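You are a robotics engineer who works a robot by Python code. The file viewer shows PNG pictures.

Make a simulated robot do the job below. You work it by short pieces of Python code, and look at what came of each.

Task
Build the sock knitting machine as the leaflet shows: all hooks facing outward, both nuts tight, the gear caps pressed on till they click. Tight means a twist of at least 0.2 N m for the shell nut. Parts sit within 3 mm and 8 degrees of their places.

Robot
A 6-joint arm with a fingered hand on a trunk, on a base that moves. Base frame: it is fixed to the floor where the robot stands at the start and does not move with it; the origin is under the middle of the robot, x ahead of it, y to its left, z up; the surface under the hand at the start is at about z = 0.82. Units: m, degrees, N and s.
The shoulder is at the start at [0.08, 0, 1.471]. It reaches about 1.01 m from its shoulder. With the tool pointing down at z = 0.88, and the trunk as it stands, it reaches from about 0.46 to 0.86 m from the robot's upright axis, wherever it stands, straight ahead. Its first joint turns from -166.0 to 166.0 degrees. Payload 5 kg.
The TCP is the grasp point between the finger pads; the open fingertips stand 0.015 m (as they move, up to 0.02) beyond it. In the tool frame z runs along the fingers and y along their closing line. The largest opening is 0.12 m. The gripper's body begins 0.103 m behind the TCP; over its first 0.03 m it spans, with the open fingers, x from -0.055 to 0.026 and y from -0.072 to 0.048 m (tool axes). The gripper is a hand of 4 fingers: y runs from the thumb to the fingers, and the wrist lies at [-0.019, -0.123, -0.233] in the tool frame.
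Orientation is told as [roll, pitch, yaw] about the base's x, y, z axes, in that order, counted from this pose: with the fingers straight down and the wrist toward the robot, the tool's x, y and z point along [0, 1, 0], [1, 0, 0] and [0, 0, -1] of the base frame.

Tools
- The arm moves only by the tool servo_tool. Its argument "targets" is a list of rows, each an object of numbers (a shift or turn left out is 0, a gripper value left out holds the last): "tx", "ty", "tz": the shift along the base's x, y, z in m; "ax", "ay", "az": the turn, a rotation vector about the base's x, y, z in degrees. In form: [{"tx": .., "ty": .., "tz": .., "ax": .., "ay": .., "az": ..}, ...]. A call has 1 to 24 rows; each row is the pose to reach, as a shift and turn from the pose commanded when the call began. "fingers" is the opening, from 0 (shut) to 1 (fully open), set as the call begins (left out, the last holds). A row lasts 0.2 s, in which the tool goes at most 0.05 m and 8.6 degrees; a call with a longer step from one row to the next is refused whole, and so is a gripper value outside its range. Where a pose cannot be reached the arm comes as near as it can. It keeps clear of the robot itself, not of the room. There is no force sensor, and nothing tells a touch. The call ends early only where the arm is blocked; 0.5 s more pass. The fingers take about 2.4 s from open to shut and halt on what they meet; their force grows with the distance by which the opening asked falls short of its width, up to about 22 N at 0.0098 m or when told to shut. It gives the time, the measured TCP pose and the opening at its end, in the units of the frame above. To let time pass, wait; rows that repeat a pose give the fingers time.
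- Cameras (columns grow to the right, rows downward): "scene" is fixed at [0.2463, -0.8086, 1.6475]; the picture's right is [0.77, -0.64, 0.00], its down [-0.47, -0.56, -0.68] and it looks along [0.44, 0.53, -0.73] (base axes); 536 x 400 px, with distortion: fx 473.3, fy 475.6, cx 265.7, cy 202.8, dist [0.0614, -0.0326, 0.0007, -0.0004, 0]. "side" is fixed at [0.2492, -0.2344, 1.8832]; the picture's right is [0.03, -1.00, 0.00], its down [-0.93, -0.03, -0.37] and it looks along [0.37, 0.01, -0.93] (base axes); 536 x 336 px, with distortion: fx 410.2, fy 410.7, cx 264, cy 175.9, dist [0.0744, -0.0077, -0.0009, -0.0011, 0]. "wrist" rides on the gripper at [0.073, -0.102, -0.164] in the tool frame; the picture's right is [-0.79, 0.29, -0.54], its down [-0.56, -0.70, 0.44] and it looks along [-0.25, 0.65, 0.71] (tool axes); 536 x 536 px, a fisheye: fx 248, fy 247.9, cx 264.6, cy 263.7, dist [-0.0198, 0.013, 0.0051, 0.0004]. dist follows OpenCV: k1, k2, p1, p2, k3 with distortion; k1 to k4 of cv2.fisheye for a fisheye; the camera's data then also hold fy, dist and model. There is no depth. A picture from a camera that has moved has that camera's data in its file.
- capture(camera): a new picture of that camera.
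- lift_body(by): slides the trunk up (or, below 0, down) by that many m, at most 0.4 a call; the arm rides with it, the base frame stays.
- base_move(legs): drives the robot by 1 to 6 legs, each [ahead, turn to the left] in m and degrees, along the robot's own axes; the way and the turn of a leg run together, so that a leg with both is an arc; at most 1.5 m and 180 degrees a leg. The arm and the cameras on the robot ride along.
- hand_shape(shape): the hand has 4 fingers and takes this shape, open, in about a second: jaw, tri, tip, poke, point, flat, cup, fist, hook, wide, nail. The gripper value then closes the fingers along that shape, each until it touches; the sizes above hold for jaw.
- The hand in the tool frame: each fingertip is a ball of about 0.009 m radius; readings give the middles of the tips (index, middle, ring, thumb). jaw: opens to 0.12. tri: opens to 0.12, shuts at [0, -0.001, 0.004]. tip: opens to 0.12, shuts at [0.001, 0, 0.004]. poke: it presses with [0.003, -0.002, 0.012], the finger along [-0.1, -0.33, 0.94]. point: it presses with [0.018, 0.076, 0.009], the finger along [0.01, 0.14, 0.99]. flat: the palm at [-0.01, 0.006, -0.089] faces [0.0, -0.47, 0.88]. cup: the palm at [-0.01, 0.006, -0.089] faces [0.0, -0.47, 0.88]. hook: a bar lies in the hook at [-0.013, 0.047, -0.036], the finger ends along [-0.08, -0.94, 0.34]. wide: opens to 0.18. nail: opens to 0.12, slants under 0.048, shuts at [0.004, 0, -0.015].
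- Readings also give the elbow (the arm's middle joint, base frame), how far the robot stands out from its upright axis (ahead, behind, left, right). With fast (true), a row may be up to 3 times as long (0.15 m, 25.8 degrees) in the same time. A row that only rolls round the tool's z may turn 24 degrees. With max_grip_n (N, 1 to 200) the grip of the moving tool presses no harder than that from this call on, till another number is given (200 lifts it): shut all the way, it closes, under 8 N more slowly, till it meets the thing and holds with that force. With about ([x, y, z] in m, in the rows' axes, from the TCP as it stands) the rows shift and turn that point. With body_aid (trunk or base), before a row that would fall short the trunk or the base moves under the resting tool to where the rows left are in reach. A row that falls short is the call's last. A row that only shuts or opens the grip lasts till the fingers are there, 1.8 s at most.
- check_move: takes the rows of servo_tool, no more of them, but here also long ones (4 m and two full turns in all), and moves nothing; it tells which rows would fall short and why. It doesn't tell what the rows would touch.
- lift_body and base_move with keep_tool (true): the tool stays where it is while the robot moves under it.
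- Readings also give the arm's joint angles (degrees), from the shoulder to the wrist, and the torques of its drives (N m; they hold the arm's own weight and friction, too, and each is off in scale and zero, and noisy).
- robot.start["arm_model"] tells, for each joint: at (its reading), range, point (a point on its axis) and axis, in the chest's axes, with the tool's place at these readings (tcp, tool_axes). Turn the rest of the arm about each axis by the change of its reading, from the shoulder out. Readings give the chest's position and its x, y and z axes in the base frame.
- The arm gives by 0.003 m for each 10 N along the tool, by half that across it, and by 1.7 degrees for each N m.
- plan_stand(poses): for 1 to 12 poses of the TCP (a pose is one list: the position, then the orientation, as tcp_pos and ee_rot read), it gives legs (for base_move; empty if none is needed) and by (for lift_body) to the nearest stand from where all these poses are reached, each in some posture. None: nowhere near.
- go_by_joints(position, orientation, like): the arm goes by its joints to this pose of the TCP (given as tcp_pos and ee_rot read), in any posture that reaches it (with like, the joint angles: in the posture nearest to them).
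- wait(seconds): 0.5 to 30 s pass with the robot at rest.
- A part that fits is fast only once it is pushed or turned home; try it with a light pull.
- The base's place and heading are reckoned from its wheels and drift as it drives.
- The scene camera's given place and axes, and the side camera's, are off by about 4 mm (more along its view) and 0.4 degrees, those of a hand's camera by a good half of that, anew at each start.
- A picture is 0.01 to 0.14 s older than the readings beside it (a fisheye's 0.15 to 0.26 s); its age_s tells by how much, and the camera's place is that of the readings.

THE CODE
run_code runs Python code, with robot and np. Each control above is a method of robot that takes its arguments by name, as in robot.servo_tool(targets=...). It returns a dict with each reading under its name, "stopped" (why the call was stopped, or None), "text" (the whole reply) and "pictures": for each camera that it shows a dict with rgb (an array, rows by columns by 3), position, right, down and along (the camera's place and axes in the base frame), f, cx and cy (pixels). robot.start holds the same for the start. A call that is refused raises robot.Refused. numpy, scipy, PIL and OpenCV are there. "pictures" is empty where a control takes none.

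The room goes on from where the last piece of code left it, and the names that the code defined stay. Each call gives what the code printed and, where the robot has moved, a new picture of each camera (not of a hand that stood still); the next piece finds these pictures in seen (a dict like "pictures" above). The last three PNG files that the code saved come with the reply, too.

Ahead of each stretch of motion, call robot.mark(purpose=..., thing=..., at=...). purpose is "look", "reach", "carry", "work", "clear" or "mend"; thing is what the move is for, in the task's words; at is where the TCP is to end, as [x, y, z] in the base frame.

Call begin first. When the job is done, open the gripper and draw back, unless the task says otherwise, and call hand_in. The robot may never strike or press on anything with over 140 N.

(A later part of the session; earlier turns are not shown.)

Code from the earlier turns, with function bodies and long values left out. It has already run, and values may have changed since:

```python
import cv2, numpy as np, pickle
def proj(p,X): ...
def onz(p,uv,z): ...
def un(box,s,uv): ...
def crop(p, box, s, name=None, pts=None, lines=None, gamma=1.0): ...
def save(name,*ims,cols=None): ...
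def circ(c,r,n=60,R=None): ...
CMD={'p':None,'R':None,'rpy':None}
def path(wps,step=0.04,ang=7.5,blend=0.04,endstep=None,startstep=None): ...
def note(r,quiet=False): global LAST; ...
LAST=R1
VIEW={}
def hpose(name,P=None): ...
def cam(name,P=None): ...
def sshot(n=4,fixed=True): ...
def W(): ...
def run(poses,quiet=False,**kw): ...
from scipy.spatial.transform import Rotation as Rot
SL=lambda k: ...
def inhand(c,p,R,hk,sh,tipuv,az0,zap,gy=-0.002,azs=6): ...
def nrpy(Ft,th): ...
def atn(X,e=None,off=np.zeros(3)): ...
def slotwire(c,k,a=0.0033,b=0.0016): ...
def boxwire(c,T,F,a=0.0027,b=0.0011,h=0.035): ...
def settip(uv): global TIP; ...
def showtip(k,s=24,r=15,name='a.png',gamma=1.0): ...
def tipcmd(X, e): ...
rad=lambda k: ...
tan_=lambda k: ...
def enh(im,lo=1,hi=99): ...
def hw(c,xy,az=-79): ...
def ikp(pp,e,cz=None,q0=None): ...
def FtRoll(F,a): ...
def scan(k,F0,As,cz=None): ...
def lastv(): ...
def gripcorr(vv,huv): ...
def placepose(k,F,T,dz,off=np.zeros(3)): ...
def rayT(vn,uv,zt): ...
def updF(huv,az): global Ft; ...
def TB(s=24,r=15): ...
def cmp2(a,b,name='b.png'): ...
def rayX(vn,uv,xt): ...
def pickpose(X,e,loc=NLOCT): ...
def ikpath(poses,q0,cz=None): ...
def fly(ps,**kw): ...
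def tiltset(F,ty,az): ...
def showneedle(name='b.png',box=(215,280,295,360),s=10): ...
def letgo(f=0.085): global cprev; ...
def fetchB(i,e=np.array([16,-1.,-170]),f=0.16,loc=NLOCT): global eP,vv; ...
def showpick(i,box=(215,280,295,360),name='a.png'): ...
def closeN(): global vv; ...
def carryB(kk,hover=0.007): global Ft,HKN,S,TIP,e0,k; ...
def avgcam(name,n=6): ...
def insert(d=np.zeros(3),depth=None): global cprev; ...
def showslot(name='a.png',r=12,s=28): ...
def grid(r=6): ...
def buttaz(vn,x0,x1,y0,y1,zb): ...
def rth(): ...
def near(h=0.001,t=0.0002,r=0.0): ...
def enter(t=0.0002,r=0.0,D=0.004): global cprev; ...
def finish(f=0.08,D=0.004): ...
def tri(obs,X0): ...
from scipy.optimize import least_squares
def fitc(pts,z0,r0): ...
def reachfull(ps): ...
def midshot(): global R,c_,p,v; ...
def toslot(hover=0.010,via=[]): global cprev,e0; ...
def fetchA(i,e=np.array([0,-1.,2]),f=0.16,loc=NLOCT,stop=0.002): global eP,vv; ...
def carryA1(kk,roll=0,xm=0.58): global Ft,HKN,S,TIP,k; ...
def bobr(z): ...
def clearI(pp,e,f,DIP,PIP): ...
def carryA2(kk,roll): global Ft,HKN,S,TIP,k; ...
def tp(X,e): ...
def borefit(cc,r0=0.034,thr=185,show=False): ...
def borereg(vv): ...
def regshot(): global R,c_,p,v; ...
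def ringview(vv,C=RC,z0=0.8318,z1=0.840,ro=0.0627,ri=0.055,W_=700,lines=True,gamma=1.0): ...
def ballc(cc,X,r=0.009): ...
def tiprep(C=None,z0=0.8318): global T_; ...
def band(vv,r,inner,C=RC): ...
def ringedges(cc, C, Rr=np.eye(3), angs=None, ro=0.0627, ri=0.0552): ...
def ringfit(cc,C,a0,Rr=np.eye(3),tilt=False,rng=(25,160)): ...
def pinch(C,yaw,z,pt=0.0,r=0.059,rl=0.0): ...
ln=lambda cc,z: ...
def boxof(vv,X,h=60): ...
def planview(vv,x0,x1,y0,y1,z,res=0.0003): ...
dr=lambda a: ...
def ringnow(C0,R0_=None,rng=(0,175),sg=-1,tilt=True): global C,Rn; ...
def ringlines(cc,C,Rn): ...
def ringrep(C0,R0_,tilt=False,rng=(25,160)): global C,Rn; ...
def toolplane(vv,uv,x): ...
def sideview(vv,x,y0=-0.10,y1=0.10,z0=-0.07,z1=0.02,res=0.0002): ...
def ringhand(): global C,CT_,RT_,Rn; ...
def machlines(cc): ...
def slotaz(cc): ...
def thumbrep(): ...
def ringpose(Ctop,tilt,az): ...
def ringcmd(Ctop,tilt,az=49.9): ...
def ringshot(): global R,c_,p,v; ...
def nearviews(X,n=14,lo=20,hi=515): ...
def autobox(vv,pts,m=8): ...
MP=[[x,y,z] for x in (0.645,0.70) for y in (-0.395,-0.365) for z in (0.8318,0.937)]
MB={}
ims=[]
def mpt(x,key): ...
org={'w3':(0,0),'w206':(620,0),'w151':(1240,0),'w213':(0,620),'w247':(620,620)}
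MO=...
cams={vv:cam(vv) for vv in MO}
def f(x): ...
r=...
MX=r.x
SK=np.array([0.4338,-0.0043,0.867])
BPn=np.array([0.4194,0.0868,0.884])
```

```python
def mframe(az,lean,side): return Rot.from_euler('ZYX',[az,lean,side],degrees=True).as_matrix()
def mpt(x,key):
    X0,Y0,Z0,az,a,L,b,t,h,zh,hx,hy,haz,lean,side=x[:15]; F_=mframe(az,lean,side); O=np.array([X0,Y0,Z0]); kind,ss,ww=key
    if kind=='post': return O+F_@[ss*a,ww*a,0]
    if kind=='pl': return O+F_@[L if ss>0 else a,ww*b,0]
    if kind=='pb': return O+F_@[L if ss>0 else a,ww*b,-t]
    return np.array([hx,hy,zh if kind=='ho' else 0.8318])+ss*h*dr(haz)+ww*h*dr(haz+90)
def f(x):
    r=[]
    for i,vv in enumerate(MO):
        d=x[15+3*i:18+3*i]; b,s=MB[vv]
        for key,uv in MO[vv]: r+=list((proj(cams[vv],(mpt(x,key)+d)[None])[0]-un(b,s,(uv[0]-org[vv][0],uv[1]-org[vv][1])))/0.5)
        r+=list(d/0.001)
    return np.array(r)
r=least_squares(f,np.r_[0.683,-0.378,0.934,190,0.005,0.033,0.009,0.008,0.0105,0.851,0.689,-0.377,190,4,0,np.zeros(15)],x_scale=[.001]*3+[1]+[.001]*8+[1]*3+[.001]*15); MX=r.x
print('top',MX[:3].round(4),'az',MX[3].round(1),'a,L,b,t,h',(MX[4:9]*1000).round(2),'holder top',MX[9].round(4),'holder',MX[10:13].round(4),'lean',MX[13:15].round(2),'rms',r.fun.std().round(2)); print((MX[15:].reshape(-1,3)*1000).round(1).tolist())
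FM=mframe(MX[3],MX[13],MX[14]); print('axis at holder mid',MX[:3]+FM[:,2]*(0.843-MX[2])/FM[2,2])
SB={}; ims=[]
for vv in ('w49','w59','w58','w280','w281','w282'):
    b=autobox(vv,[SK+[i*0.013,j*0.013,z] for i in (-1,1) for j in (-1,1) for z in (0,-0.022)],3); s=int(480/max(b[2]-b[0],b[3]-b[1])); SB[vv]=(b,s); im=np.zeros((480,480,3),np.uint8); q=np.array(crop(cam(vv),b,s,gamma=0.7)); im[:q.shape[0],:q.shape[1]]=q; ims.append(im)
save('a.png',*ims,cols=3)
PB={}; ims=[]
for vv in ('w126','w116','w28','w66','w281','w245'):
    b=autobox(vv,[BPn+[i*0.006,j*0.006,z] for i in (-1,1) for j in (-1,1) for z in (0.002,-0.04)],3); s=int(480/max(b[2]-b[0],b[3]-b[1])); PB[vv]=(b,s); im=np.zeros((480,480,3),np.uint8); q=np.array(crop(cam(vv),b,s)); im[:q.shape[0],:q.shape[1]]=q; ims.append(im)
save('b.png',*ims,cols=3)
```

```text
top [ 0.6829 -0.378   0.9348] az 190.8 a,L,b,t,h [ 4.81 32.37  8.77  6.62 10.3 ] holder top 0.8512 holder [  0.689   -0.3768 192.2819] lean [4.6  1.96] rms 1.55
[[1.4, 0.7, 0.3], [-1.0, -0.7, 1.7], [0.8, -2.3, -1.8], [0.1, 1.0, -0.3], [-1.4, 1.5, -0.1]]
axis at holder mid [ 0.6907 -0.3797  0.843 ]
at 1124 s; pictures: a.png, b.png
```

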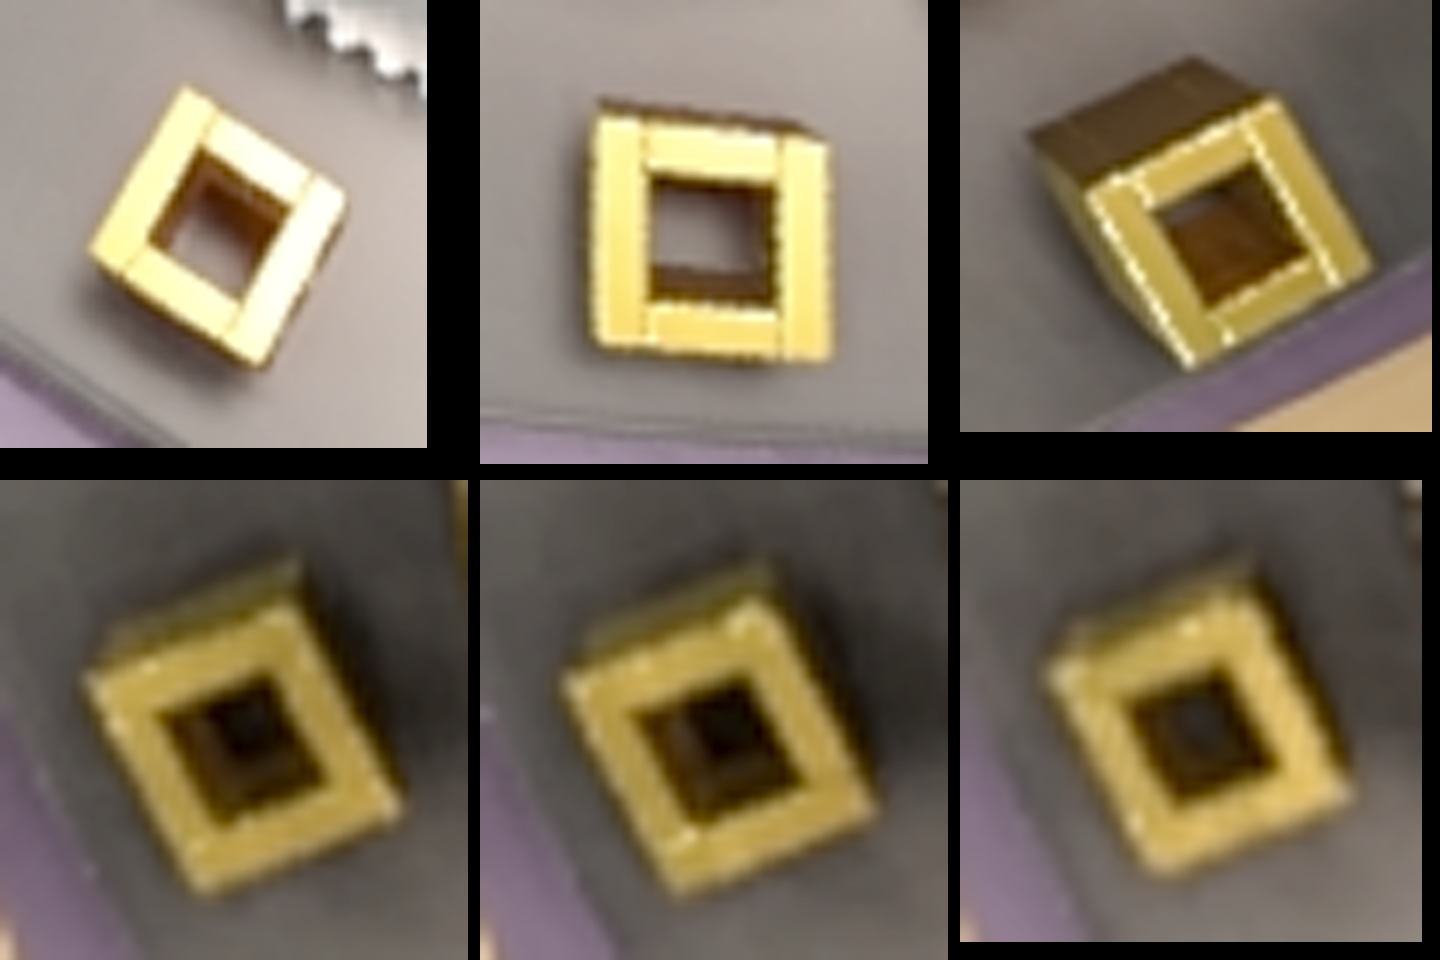

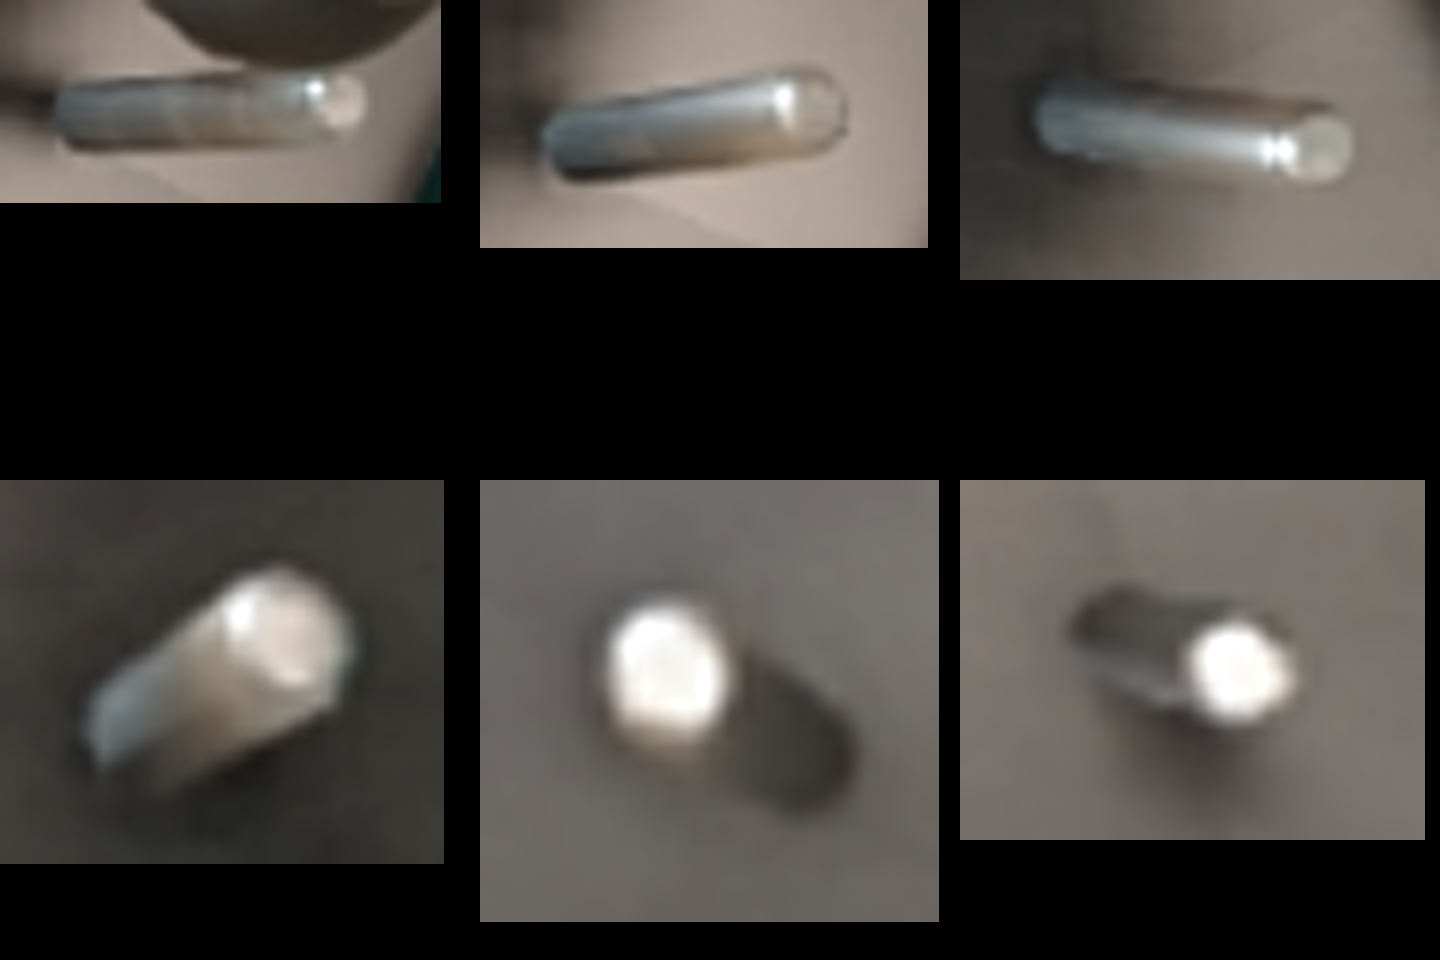

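```python
SO={'w49':((0,0),[(187,88),(349,194),(259,370),(88,251)],[(202,147),(293,206),(240,304),(148,241)]),
'w59':((480,0),[(592,113),(830,143),(835,362),(592,348)],[(649,171),(781,187),(778,310),(648,299)]),
'w58':((960,0),[(1083,192),(1277,97),(1372,270),(1189,369)],[(1149,213),(1254,158),(1313,260),(1207,312)]),
'w280':((0,480),[(82,680),(290,600),(406,808),(200,897)],[(158,712),(269,668),(332,785),(221,832)]),
'w281':((480,480),[(559,681),(765,594),(881,808),(675,900)],[(634,710),(745,665),(807,785),(697,832)])}
for vv,(o,a,b_) in SO.items():
    b,s=SB[vv]; out=[]
    for L_ in (a,b_):
        X=np.array([onz(cam(vv),un(b,s,(q[0]-o[0],q[1]-o[1])),0.866) for q in L_]); c0=X.mean(0); d=X-c0
        ang=np.degrees(np.angle(np.mean(np.exp(4j*(np.arctan2(d[:,1],d[:,0])-np.pi/4)))))/4
        out.append((c0[:2].round(4).tolist(),'side %.2f'%(np.linalg.norm(d,axis=1).mean()*np.sqrt(2)*1000),'az %.1f'%ang))
    print(vv,out)
obs=[(vv,np.mean([un(*SB[vv],(q[0]-o[0],q[1]-o[1])) for q in a+b_],0)) for vv,(o,a,b_) in SO.items()]; print(tri(obs,SK))
PO={'w126':((0,0),(343,102)),'w116':((480,0),(820,110)),'w28':((960,0),(1323,148)),'w66':((0,480),(290,633)),'w281':((480,480),(667,668)),'w245':((960,480),(1240,670))}
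obs=[(vv,un(*PB[vv],(q[0]-o[0],q[1]-o[1]))) for vv,(o,q) in PO.items()]; X=tri(obs,BPn); print(X)
for vv,u in obs: print(vv,onz(cam(vv),u,X[2]).round(4))
for l in nearviews(np.array([0.6137,-0.378,0.86]),16): print(l)
```

```text
w49 [([0.4341, -0.0048], 'side 18.83', 'az 14.9'), ([0.4342, -0.0047], 'side 10.48', 'az 15.2')]
w59 [([0.434, -0.0046], 'side 19.27', 'az 15.4'), ([0.4341, -0.0047], 'side 10.58', 'az 14.3')]
w58 [([0.4338, -0.0045], 'side 18.87', 'az 14.8'), ([0.4336, -0.0044], 'side 10.70', 'az 14.7')]
w280 [([0.4345, -0.0045], 'side 19.26', 'az 15.8'), ([0.4345, -0.0046], 'side 10.50', 'az 15.4')]
w281 [([0.434, -0.0045], 'side 19.40', 'az 16.1'), ([0.4341, -0.0046], 'side 10.55', 'az 15.1')]
res [-0.3 -0.1 -0.1 -0.   0.1 -0.5 -0.4  0.2  0.   0.1]
[ 0.4341 -0.0046  0.8658]
res [ 0.6 -0.5 -0.1  0.3 -0.6 -0.3 -0.1  0.4 -0.1  0.3  0.3  0.1]
[0.4198 0.0871 0.8843]
w126 [0.4192 0.0869 0.8843]
w116 [0.4199 0.0873 0.8843]
w28 [0.4199 0.0867 0.8843]
w66 [0.4199 0.0874 0.8843]
w281 [0.4199 0.0874 0.8843]
w245 [0.4201 0.0872 0.8843]
(0.186, 'w3', [135, 460], 'az 18 el 74')
(0.192, 'w151', [113, 212], 'az 127 el 52')
(0.193, 'w152', [116, 211], 'az 126 el 51')
(0.195, 'w153', [120, 216], 'az 124 el 52')
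(0.216, 'w4', [132, 450], 'az 17 el 76')
(0.22, 'w150', [112, 236], 'az 126 el 56')
(0.243, 'w213', [156, 256], 'az -164 el 59')
(0.248, 'w220', [118, 235], 'az -146 el 56')
(0.249, 'w206', [284, 386], 'az -47 el 60')
(0.253, 'w178', [314, 464], 'az -81 el 61')
(0.253, 'w179', [314, 464], 'az -81 el 61')
(0.261, 'w231', [85, 216], 'az -132 el 52')
(0.267, 'w238', [235, 302], 'az 179 el 59')
(0.276, 'w184', [350, 469], 'az -81 el 53')
(0.287, 'w172', [220, 226], 'az -177 el 45')
(0.287, 'w2', [125, 436], 'az 12 el 78')
at 1124 s; pictures: none, as the robot has not moved
```

```python
SK=np.array([0.4341,-0.0046,0.8658]); BPn=np.array([0.4199,0.0872,0.8843]); BB=np.array([0.6137,-0.378,0.8318])
BPROF=[(0,0.0205),(0.045,0.0205),(0.069,0.0139),(0.069,0.0077),(0.0818,0.0061)]
def boblines(cc,B_,F_=np.eye(3)): return [proj(cc,B_+(circ(np.zeros(3),r)+[0,0,h])@F_.T) for h,r in BPROF]
ims=[]
for vv in ('w246','w151','w213','w206'):
    b=autobox(vv,[BB+[i*0.021,j*0.021,z] for i in (-1,1) for j in (-1,1) for z in (0,0.08)],3); s=int(600/max(b[2]-b[0],b[3]-b[1])); im=np.zeros((600,600,3),np.uint8); q=np.array(crop(cam(vv),b,s,lines=boblines(cam(vv),BB))); im[:q.shape[0],:q.shape[1]]=q; ims.append(im)
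save('a.png',*ims,cols=2)
print(robot.start['arm_model']['range'])
for cz in (1.44,1.50,1.55):
    print(cz)
    for X_,yw in (([0.614,-0.378,0.868],81),([0.614,-0.378,0.96],81),([0.42,0.087,0.88],77),([0.42,0.087,0.96],77),([0.42,0.087,0.96],57),([0.665,-0.381,0.935],101),([0.665,-0.381,0.935],-79),([0.665,-0.381,1.0],-79),([0.452,0,0.95],105),([0.452,0,1.0],105),([0.452,0,0.95],-75),([0.452,0,1.0],-75)):
        q,e=ikp(np.array(X_),np.array([0,0,yw]),cz,None); print('  ',X_,yw,q.round(0),round(e,4))
```

```text
[[-164.0, 164.0], [-66.0, 124.0], [0.0, 0.0], [2.0, 147.0], [-164.0, 164.0], [-115.0, 115.0], [-172.0, 172.0]]
1.44
   [0.614, -0.378, 0.868] 81 [  44.   31.    0.   63.   36. -107. -106.] 0.0
   [0.614, -0.378, 0.96] 81 [  44.   33.    0.   76.   39. -115.  -96.] 0.0209
   [0.42, 0.087, 0.88] 77 [-15.  -5.   0. 115.  27. -85. -45.] 0.0
   [0.42, 0.087, 0.96] 77 [-15.  -1.   0. 125.  27. -97. -39.] 0.0
   [0.42, 0.087, 0.96] 57 [-21.  -5.   0. 129.  14. -90. -19.] 0.0
   [0.665, -0.381, 0.935] 101 [  40.   47.    0.   45.   31. -114. -121.] 0.0
   [0.665, -0.381, 0.935] -79 [ 20.  21.   0.  91. -35. -97.  62.] 0.0
   [0.665, -0.381, 1.0] -79 [  20.   25.    0.   97.  -36. -105.   56.] 0.0
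   [0.452, 0, 0.95] 105 [   1.    7.    0.  114.   42. -115.  -72.] 0.0069
   [0.452, 0, 1.0] 105 [   1.   10.    0.  119.   45. -115.  -65.] 0.0438
   [0.452, 0, 0.95] -75 [ -36.   11.    0.  111.  -45. -115.   94.] 0.1137
   [0.452, 0, 1.0] -75 [ -37.   15.    0.  117.  -53. -115.   84.] 0.154
1.5
   [0.614, -0.378, 0.868] 81 [  44.   33.    0.   50.   34.  -98. -112.] 0.0
   [0.614, -0.378, 0.96] 81 [  44.   31.    0.   68.   37. -111. -102.] 0.0
   [0.42, 0.087, 0.88] 77 [-15.  -6.   0. 106.  28. -76. -50.] 0.0
   [0.42, 0.087, 0.96] 77 [-15.  -4.   0. 118.  27. -88. -44.] 0.0
   [0.42, 0.087, 0.96] 57 [-21.  -8.   0. 122.  14. -79. -22.] 0.0
   [0.665, -0.381, 0.935] 101 [  40.   51.    0.   27.   29. -102. -128.] 0.0
   [0.665, -0.381, 0.935] -79 [ 20.  20.   0.  83. -35. -89.  67.] 0.0
   [0.665, -0.381, 1.0] -79 [ 20.  22.   0.  92. -35. -98.  62.] 0.0
   [0.452, 0, 0.95] 105 [   1.    4.    0.  107.   39. -109.  -79.] 0.0
   [0.452, 0, 1.0] 105 [   1.    6.    0.  113.   42. -115.  -73.] 0.0
   [0.452, 0, 0.95] -75 [ -35.    7.    0.  103.  -39. -115.  103.] 0.0629
   [0.452, 0, 1.0] -75 [ -35.   10.    0.  110.  -44. -115.   96.] 0.1052
1.55
   [0.614, -0.378, 0.868] 81 [  44.   38.    0.   33.   34.  -87. -119.] 0.0
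   [0.614, -0.378, 0.96] 81 [  44.   32.    0.   60.   35. -104. -108.] 0.0
   [0.42, 0.087, 0.88] 77 [-15.  -6.   0.  98.  29. -68. -54.] 0.0
   [0.42, 0.087, 0.96] 77 [-15.  -6.   0. 111.  27. -80. -48.] 0.0
   [0.42, 0.087, 0.96] 57 [-21. -10.   0. 115.  15. -71. -24.] 0.0
   [0.665, -0.381, 0.935] 101 [  40.   57.    0.    7.   28.  -89. -135.] 0.021
   [0.665, -0.381, 0.935] -79 [ 20.  19.   0.  75. -35. -83.  72.] 0.0
   [0.665, -0.381, 1.0] -79 [ 20.  20.   0.  85. -35. -91.  66.] 0.0
   [0.452, 0, 0.95] 105 [   1.    3.    0.  100.   38. -102.  -85.] 0.0
   [0.452, 0, 1.0] 105 [   1.    4.    0.  107.   39. -109.  -79.] 0.0
   [0.452, 0, 0.95] -75 [ -34.    6.    0.   96.  -36. -115.  109.] 0.0218
   [0.452, 0, 1.0] -75 [ -35.    7.    0.  103.  -39. -115.  103.] 0.0629
at 1124 s; pictures: a.png
```

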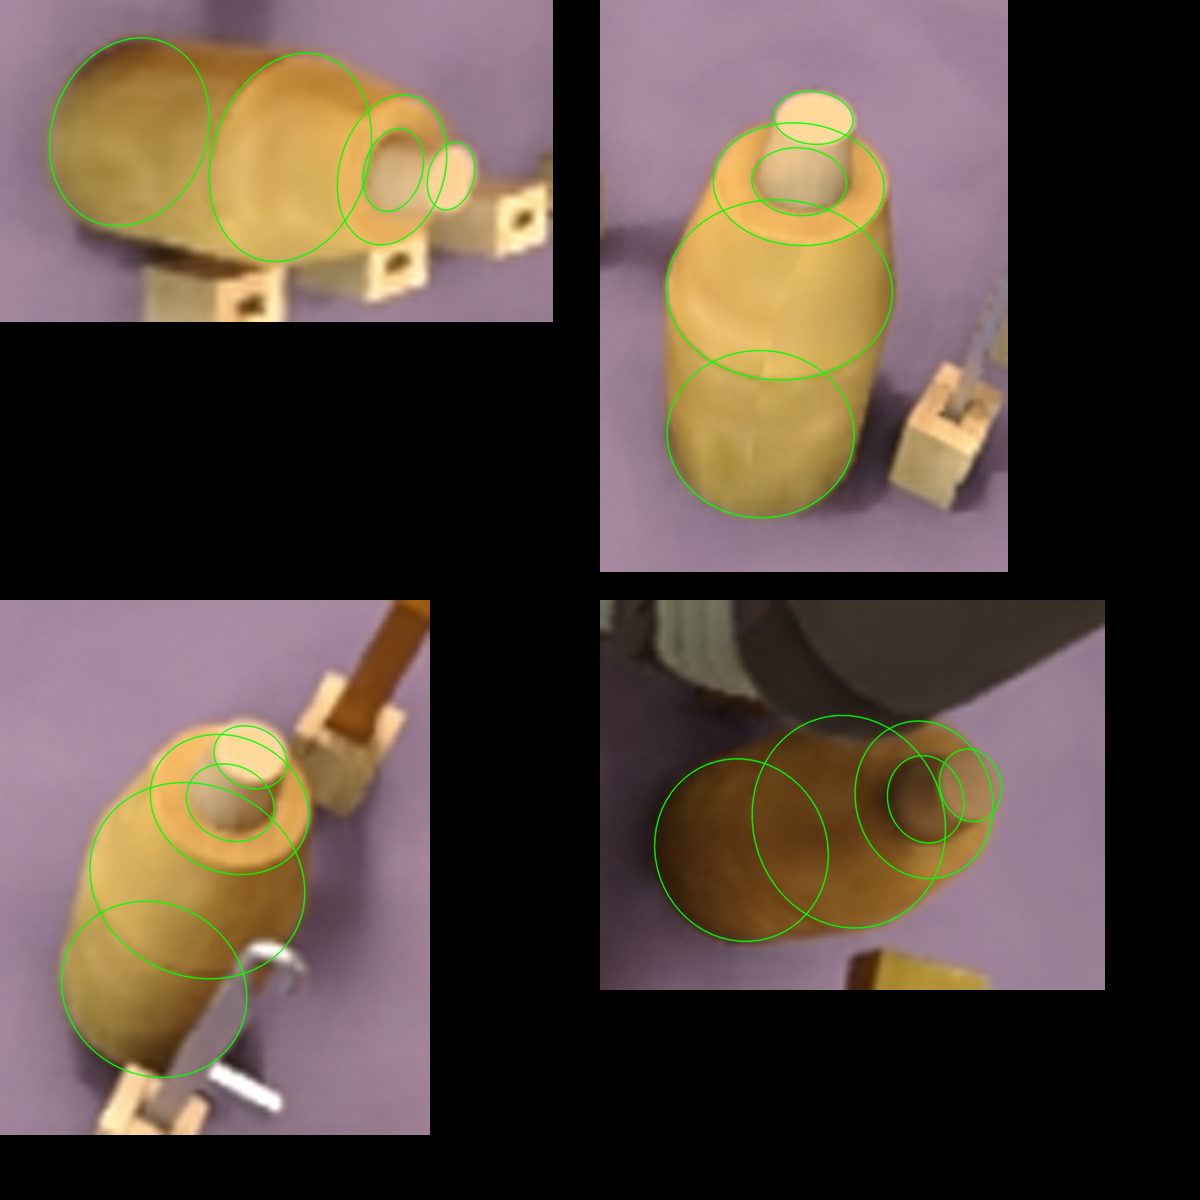

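```python
robot.mark(purpose='reach',thing='bobbin',at=[0.614,-0.378,0.871])
r=robot.lift_body(by=0.11,keep_tool=True); note(r)
eb=np.array([0,0,81.]); BL=np.array([-0.0025,0.0,0.004])
GB_=pickpose(BB+[0,0,0.0345],eb,loc=BL)[0]+[0,0,0.002]
ps=path([(np.array([0.585,-0.08,0.99]),np.array([1,6,62.])),(GB_+[-0.004,0.03,0.100],eb-[0,0,1]),(GB_+[0,0,0.062],eb)],blend=0.03,startstep=0.02,endstep=0.015); print(len(ps),reachfull(ps))
fly(ps,fingers=0.52,max_grip_n=10); er=eb
v=sshot(); c_=cam(v); p,R=hpose(v); print(LAST['fingertips'],LAST['grip_width']); tiprep(BB); w0=W()
save('a.png',crop(c_,(150,260,310,420),8,lines=boblines(c_,BB)))
```

```text
t 1126.2 stop None tcp [0.5592, 0.0662, 0.9852] [1.5, 12.0, 52.5] err mm [-2.1 -0.7 -2.2] w 0.0153 q [-11.4, 13.0, 0.0, 96.5, 12.6, -87.8, -25.7] tq [0.21, 18.53, -0.03, 10.78, 0.5, 0.6, 0.06] chest z 1.55
13 every row is in reach
fingertips at the last pose, as now bent (base frame): [[0.605, -0.361, 0.929], [0.626, -0.365, 0.929], [0.648, -0.367, 0.933], [0.608, -0.394, 0.93]]
t 1129.4 stop None tcp [0.6092, -0.377, 0.9336] [-0.2, -0.4, 81.2] err mm [-2.   0.6 -0.7] w 0.0616 q [44.7, 31.3, 0.0, 55.9, 34.7, -101.3, -110.5] tq [-0.45, 24.82, 0.07, 8.83, 0.96, -0.59, 0.03] chest z 1.55
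  TEXT: ["joints allow a turn about the tool's z of: [270.0, -50.0]"]
w283 hand-tcp mm [-0.2 -1.3 -0.9] rot [-0.26 -0.03 81.14] [-0.3 -0.4 81.2]
[[0.0089, 0.0405, 0.004], [-0.0139, 0.0404, 0.0039], [-0.0363, 0.0411, 0.0], [0.0004, -0.0419, 0.003]] 0.0616
[[-6.9, 42.1, 97.8], [15.6, 38.5, 98.0], [37.8, 35.8, 102.0], [-11.2, -40.6, 98.6]] [42.7 41.6 52.1 42.1]
at 1130 s; pictures: scene, wrist, side, a.png
```

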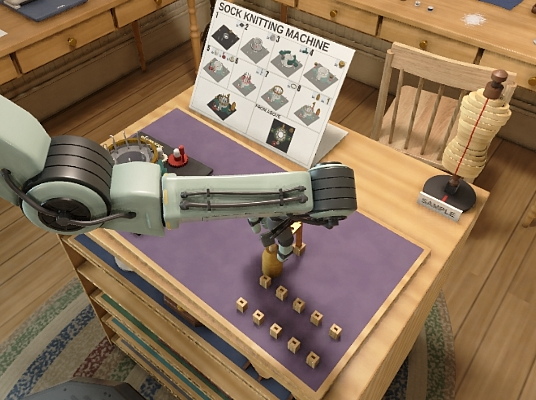

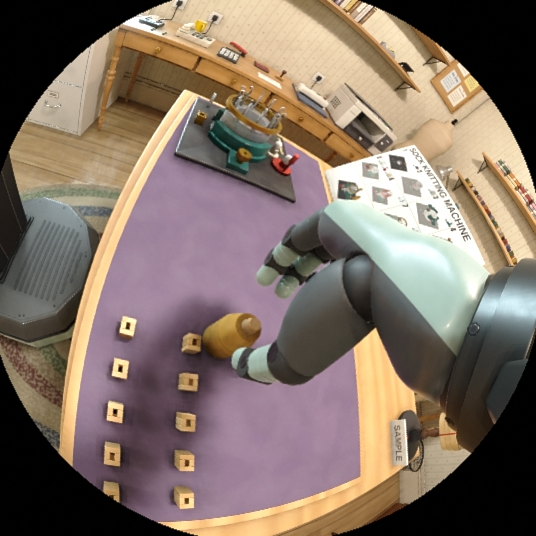

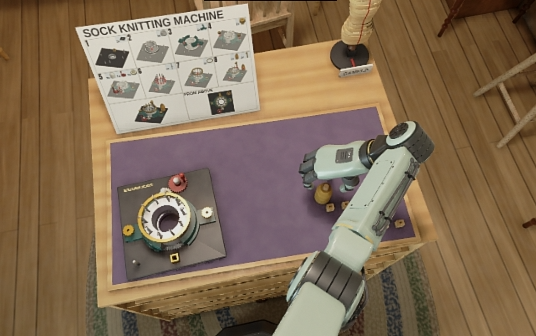

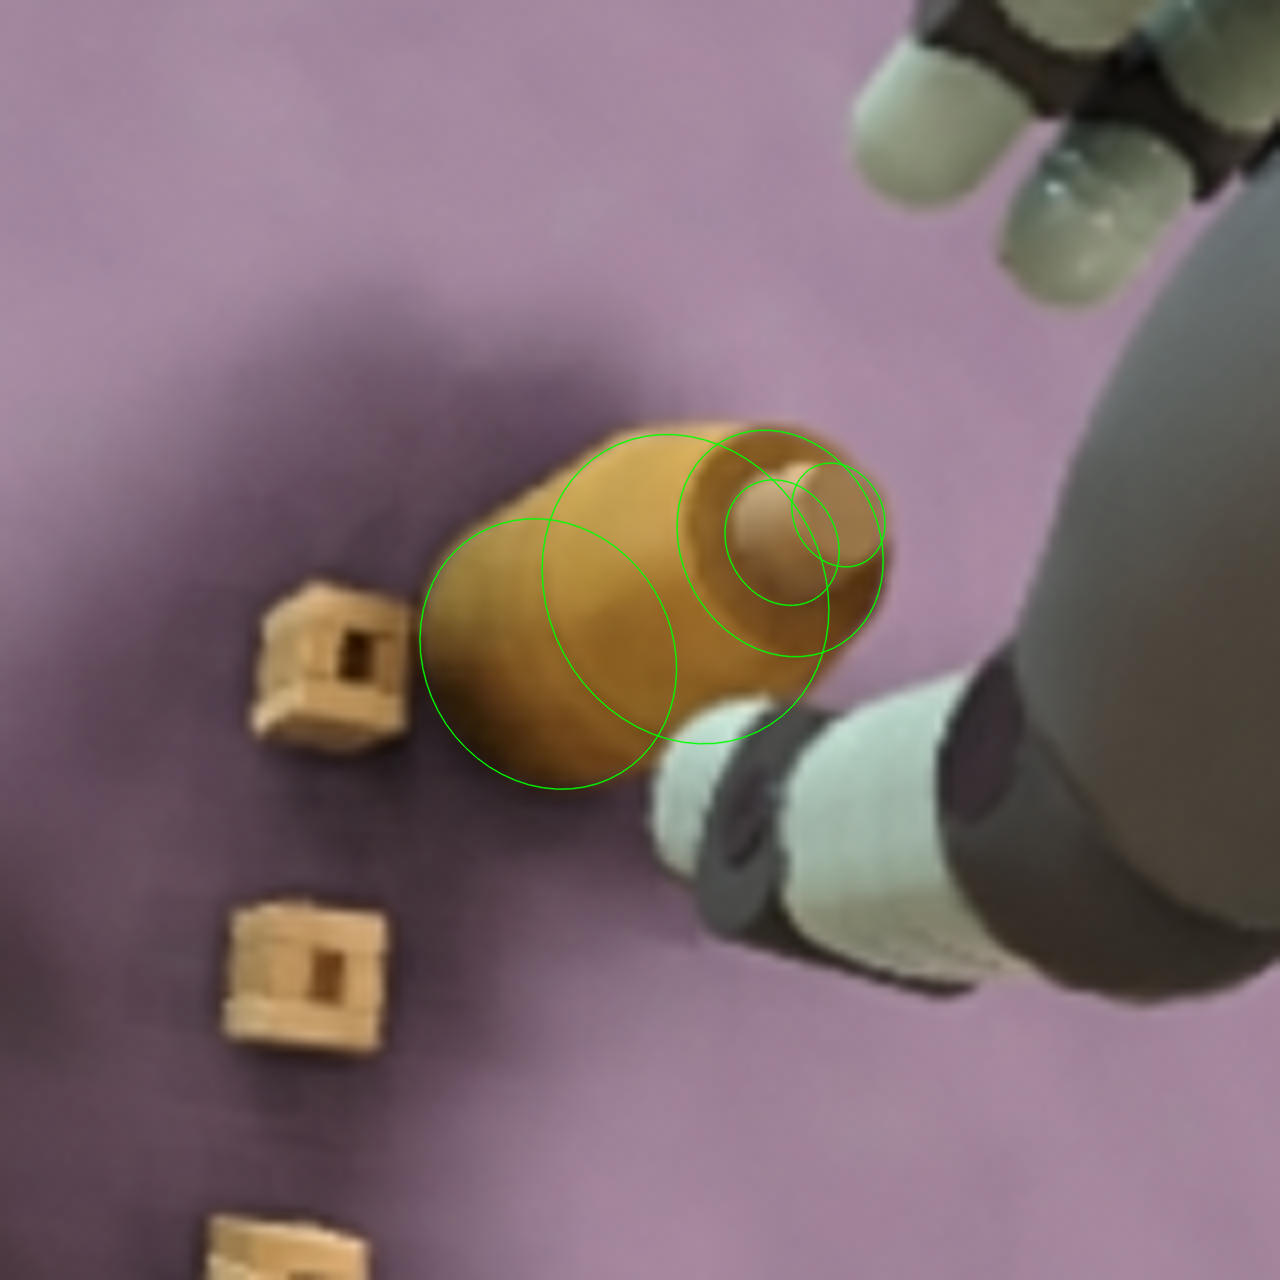

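```python
d=R.T@(BB+[0,0,0.0345]-p)-BL; print(d); Q=CMD['p']+R@d; Q[:2]=CMD['p'][:2]+(BB[:2]-(p+R@BL)[:2])*0.8; print(Q-CMD['p'])
run([(Q+[0,0,h],er) for h in (0.052,0.034,0.017,0.005,0)],quiet=True)
run([(Q,er)],fingers=0.2,max_grip_n=8)
v=sshot(); c_=cam(v); p,R=hpose(v); print(LAST['fingertips'],LAST['grip_width'],'dW',W()-w0); tiprep(BB)
save('a.png',crop(c_,(190,250,330,390),6),crop(c_,(190,250,330,390),6,lines=boblines(c_,BB)))
c283=cam('w283'); save('b.png',crop(c283,(195,75,305,185),10,lines=[proj(c283,circ(np.array([0.5225,0.0189,z]),0.0627)) for z in (0.921,0.913)]))
```

```text
[-0.0016 -0.0003  0.0632]
[ 0.0015 -0.0003 -0.0632]
t 1132.8 stop None tcp [0.6106, -0.3777, 0.8703] [-0.3, -0.4, 81.2] err mm [-2.1  0.2 -0.8] w 0.0365 q [44.6, 36.5, 0.0, 35.5, 34.0, -88.5, -119.0] tq [0.33, 26.82, -0.2, 7.97, 0.95, -0.66, 0.04] chest z 1.55
  TEXT: ["joints allow a turn about the tool's z of: [230.0, -10.0]"]
w284 hand-tcp mm [-0.   0.  -0.6] rot [-0.3  -0.26 81.09] [-0.3 -0.4 81.2]
[[0.0066, 0.0257, 0.0045], [-0.0146, 0.0254, 0.0041], [-0.0354, 0.0209, -0.0004], [-0.0004, -0.0273, 0.0027]] 0.0355 dW [ 0.23 -0.3   0.38  0.01]
[[-5.5, 26.6, 33.9], [15.4, 23.1, 34.4], [35.2, 15.4, 39.0], [-6.8, -26.8, 35.4]] [27.2 27.7 38.4 27.7]
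at 1133 s; pictures: scene, wrist, side, a.png, b.png
```

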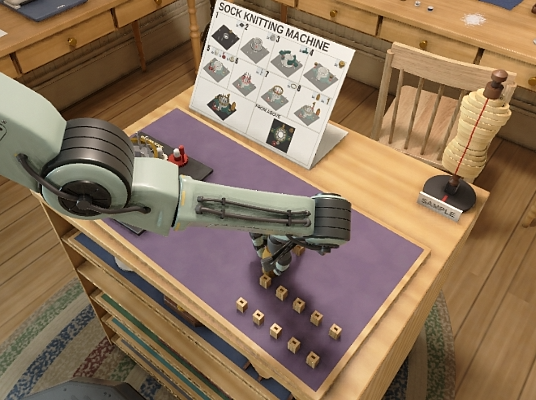

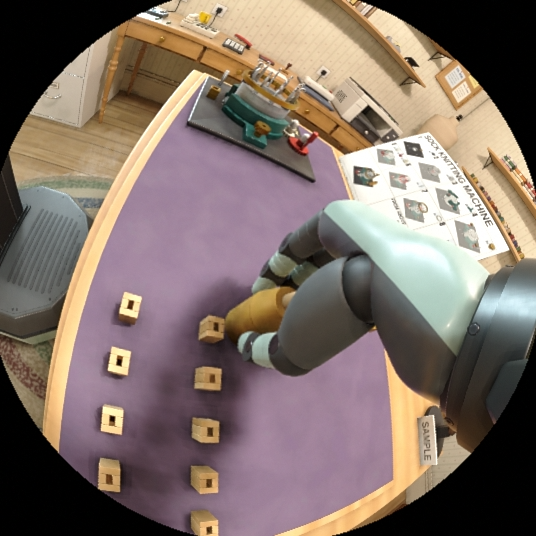

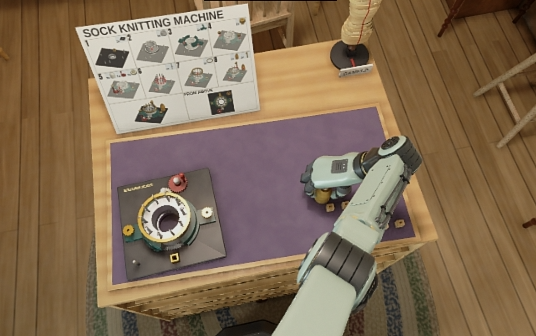

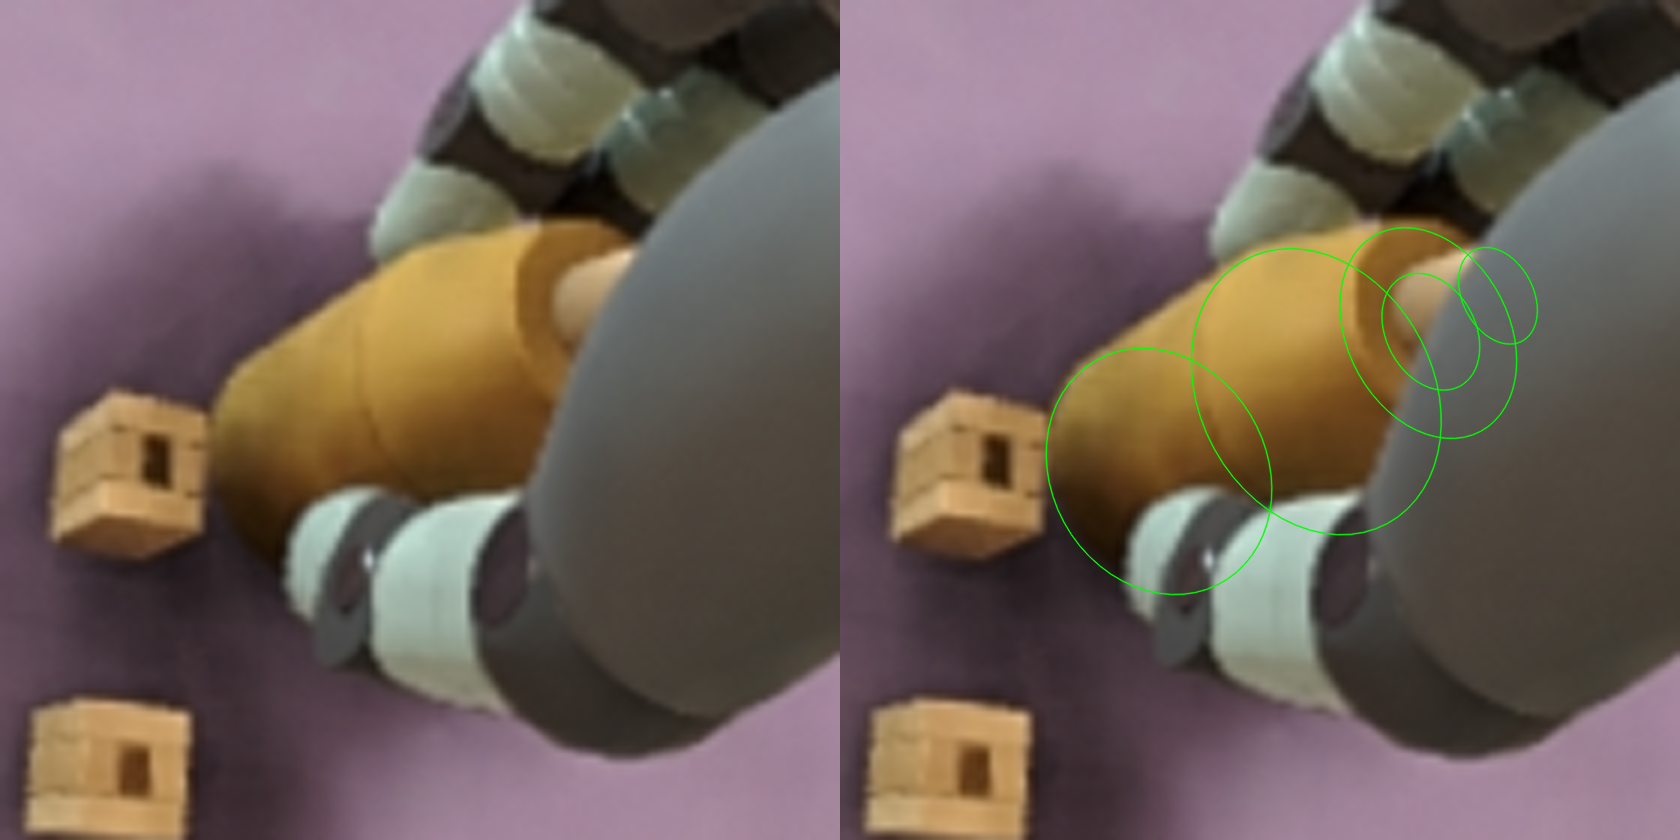

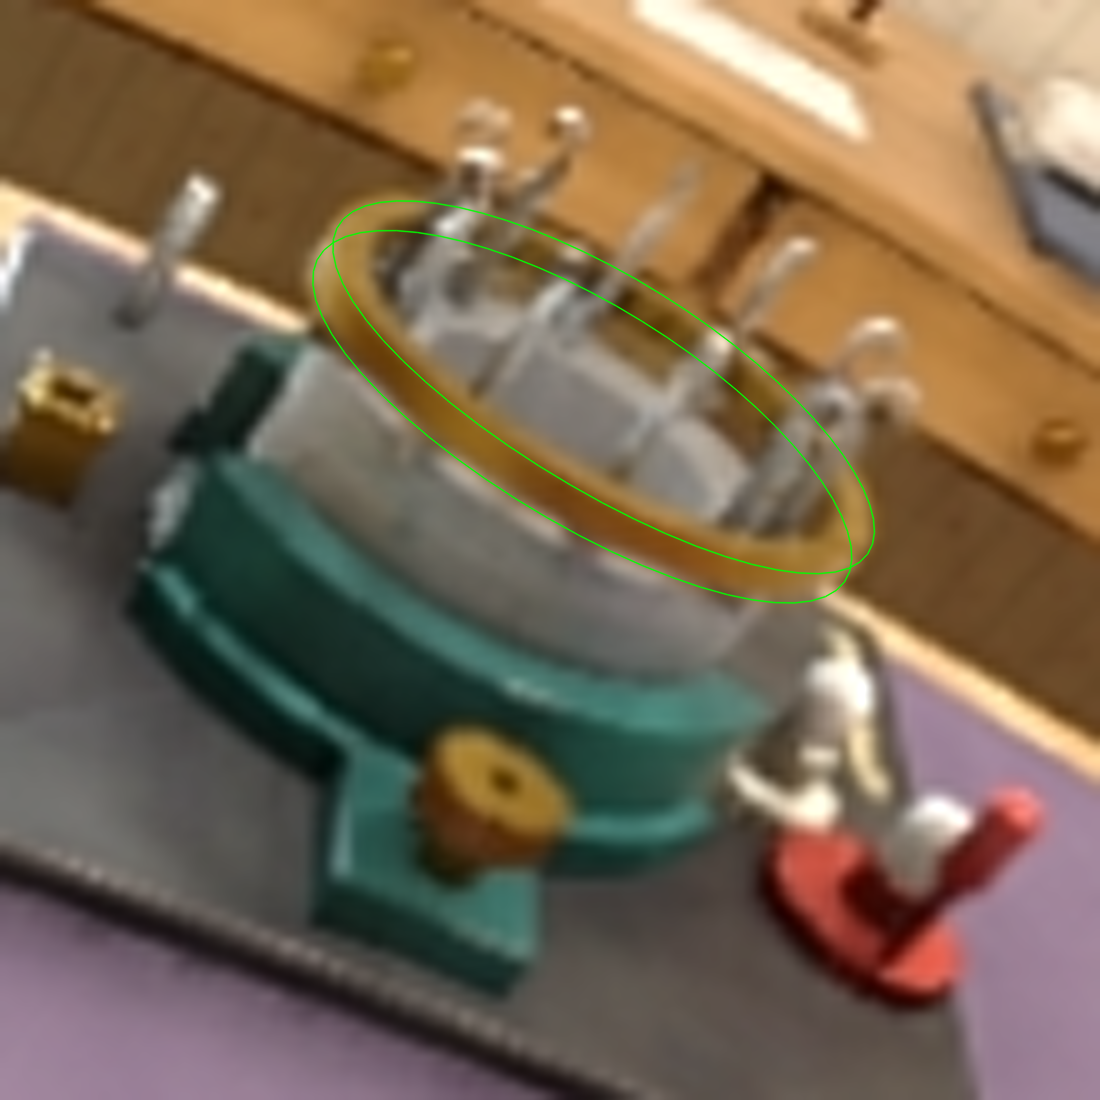

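```python
robot.mark(purpose='carry',thing='bobbin',at=[0.42,0.087,0.883])
BT_=R.T@(BB-p); BF_=R.T.copy(); cprev=c_; P0=CMD['p'].copy(); print(BT_)
wp=[(P0+[-0.002,0.004,0.028],er),(P0+[-0.02,0.05,0.055],er),(np.array([0.565,-0.25,0.955]),np.array([0,0,80.]))]
ps=path(wp,blend=0.02,startstep=0.005,endstep=0.02); print(len(ps))
rest=path([wp[-1],(np.array([0.50,-0.10,1.015]),np.array([0,0,79.])),(np.array([0.425,0.075,1.015]),np.array([0,0,77.])),(np.array([0.4175,0.0877,0.94]),np.array([0,0,77.]))])
print(reachfull(ps)); print(reachfull(rest))
run(ps); er=wp[-1][1]
v=sshot(); c_=cam(v); p,R=hpose(v); print(LAST['fingertips'],LAST['grip_width'],'dW',W()-w0)
save('a.png',crop(cprev,(210,270,310,370),8),crop(c_,(210,270,310,370),8,lines=boblines(c_,p+R@BT_,R@BF_)))
```

```text
[-0.0028  0.      0.0383]
6
every row is in reach
fingertips at the last pose, as now bent (base frame): [[0.561, -0.224, 0.949], [0.583, -0.227, 0.949], [0.603, -0.235, 0.953], [0.559, -0.276, 0.95]]
every row is in reach
fingertips at the last pose, as now bent (base frame): [[0.415, 0.114, 0.934], [0.437, 0.11, 0.934], [0.456, 0.1, 0.938], [0.41, 0.062, 0.935]]
t 1135.0 stop None tcp [0.564, -0.2492, 0.9529] [-0.1, -0.1, 80.1] err mm [-1.   0.8 -2.1] w 0.0355 q [34.6, 14.6, 0.0, 85.6, 37.7, -105.2, -93.4] tq [0.6, 19.64, -0.2, 9.06, 1.15, -0.26, 0.03] chest z 1.55
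  TEXT: ["joints allow a turn about the tool's z of: [190.0, -20.0]"]
w285 hand-tcp mm [-1.2  0.3  1.2] rot [-0.09 -0.19 80.13] [ 0.  -0.4 80.1]
[[0.0066, 0.0257, 0.0045], [-0.0146, 0.0254, 0.0041], [-0.0354, 0.0209, -0.0004], [-0.0004, -0.0273, 0.0027]] 0.0355 dW [ 0.21 -0.27  0.52  0.08]
at 1135 s; pictures: scene, wrist, side, a.png
```

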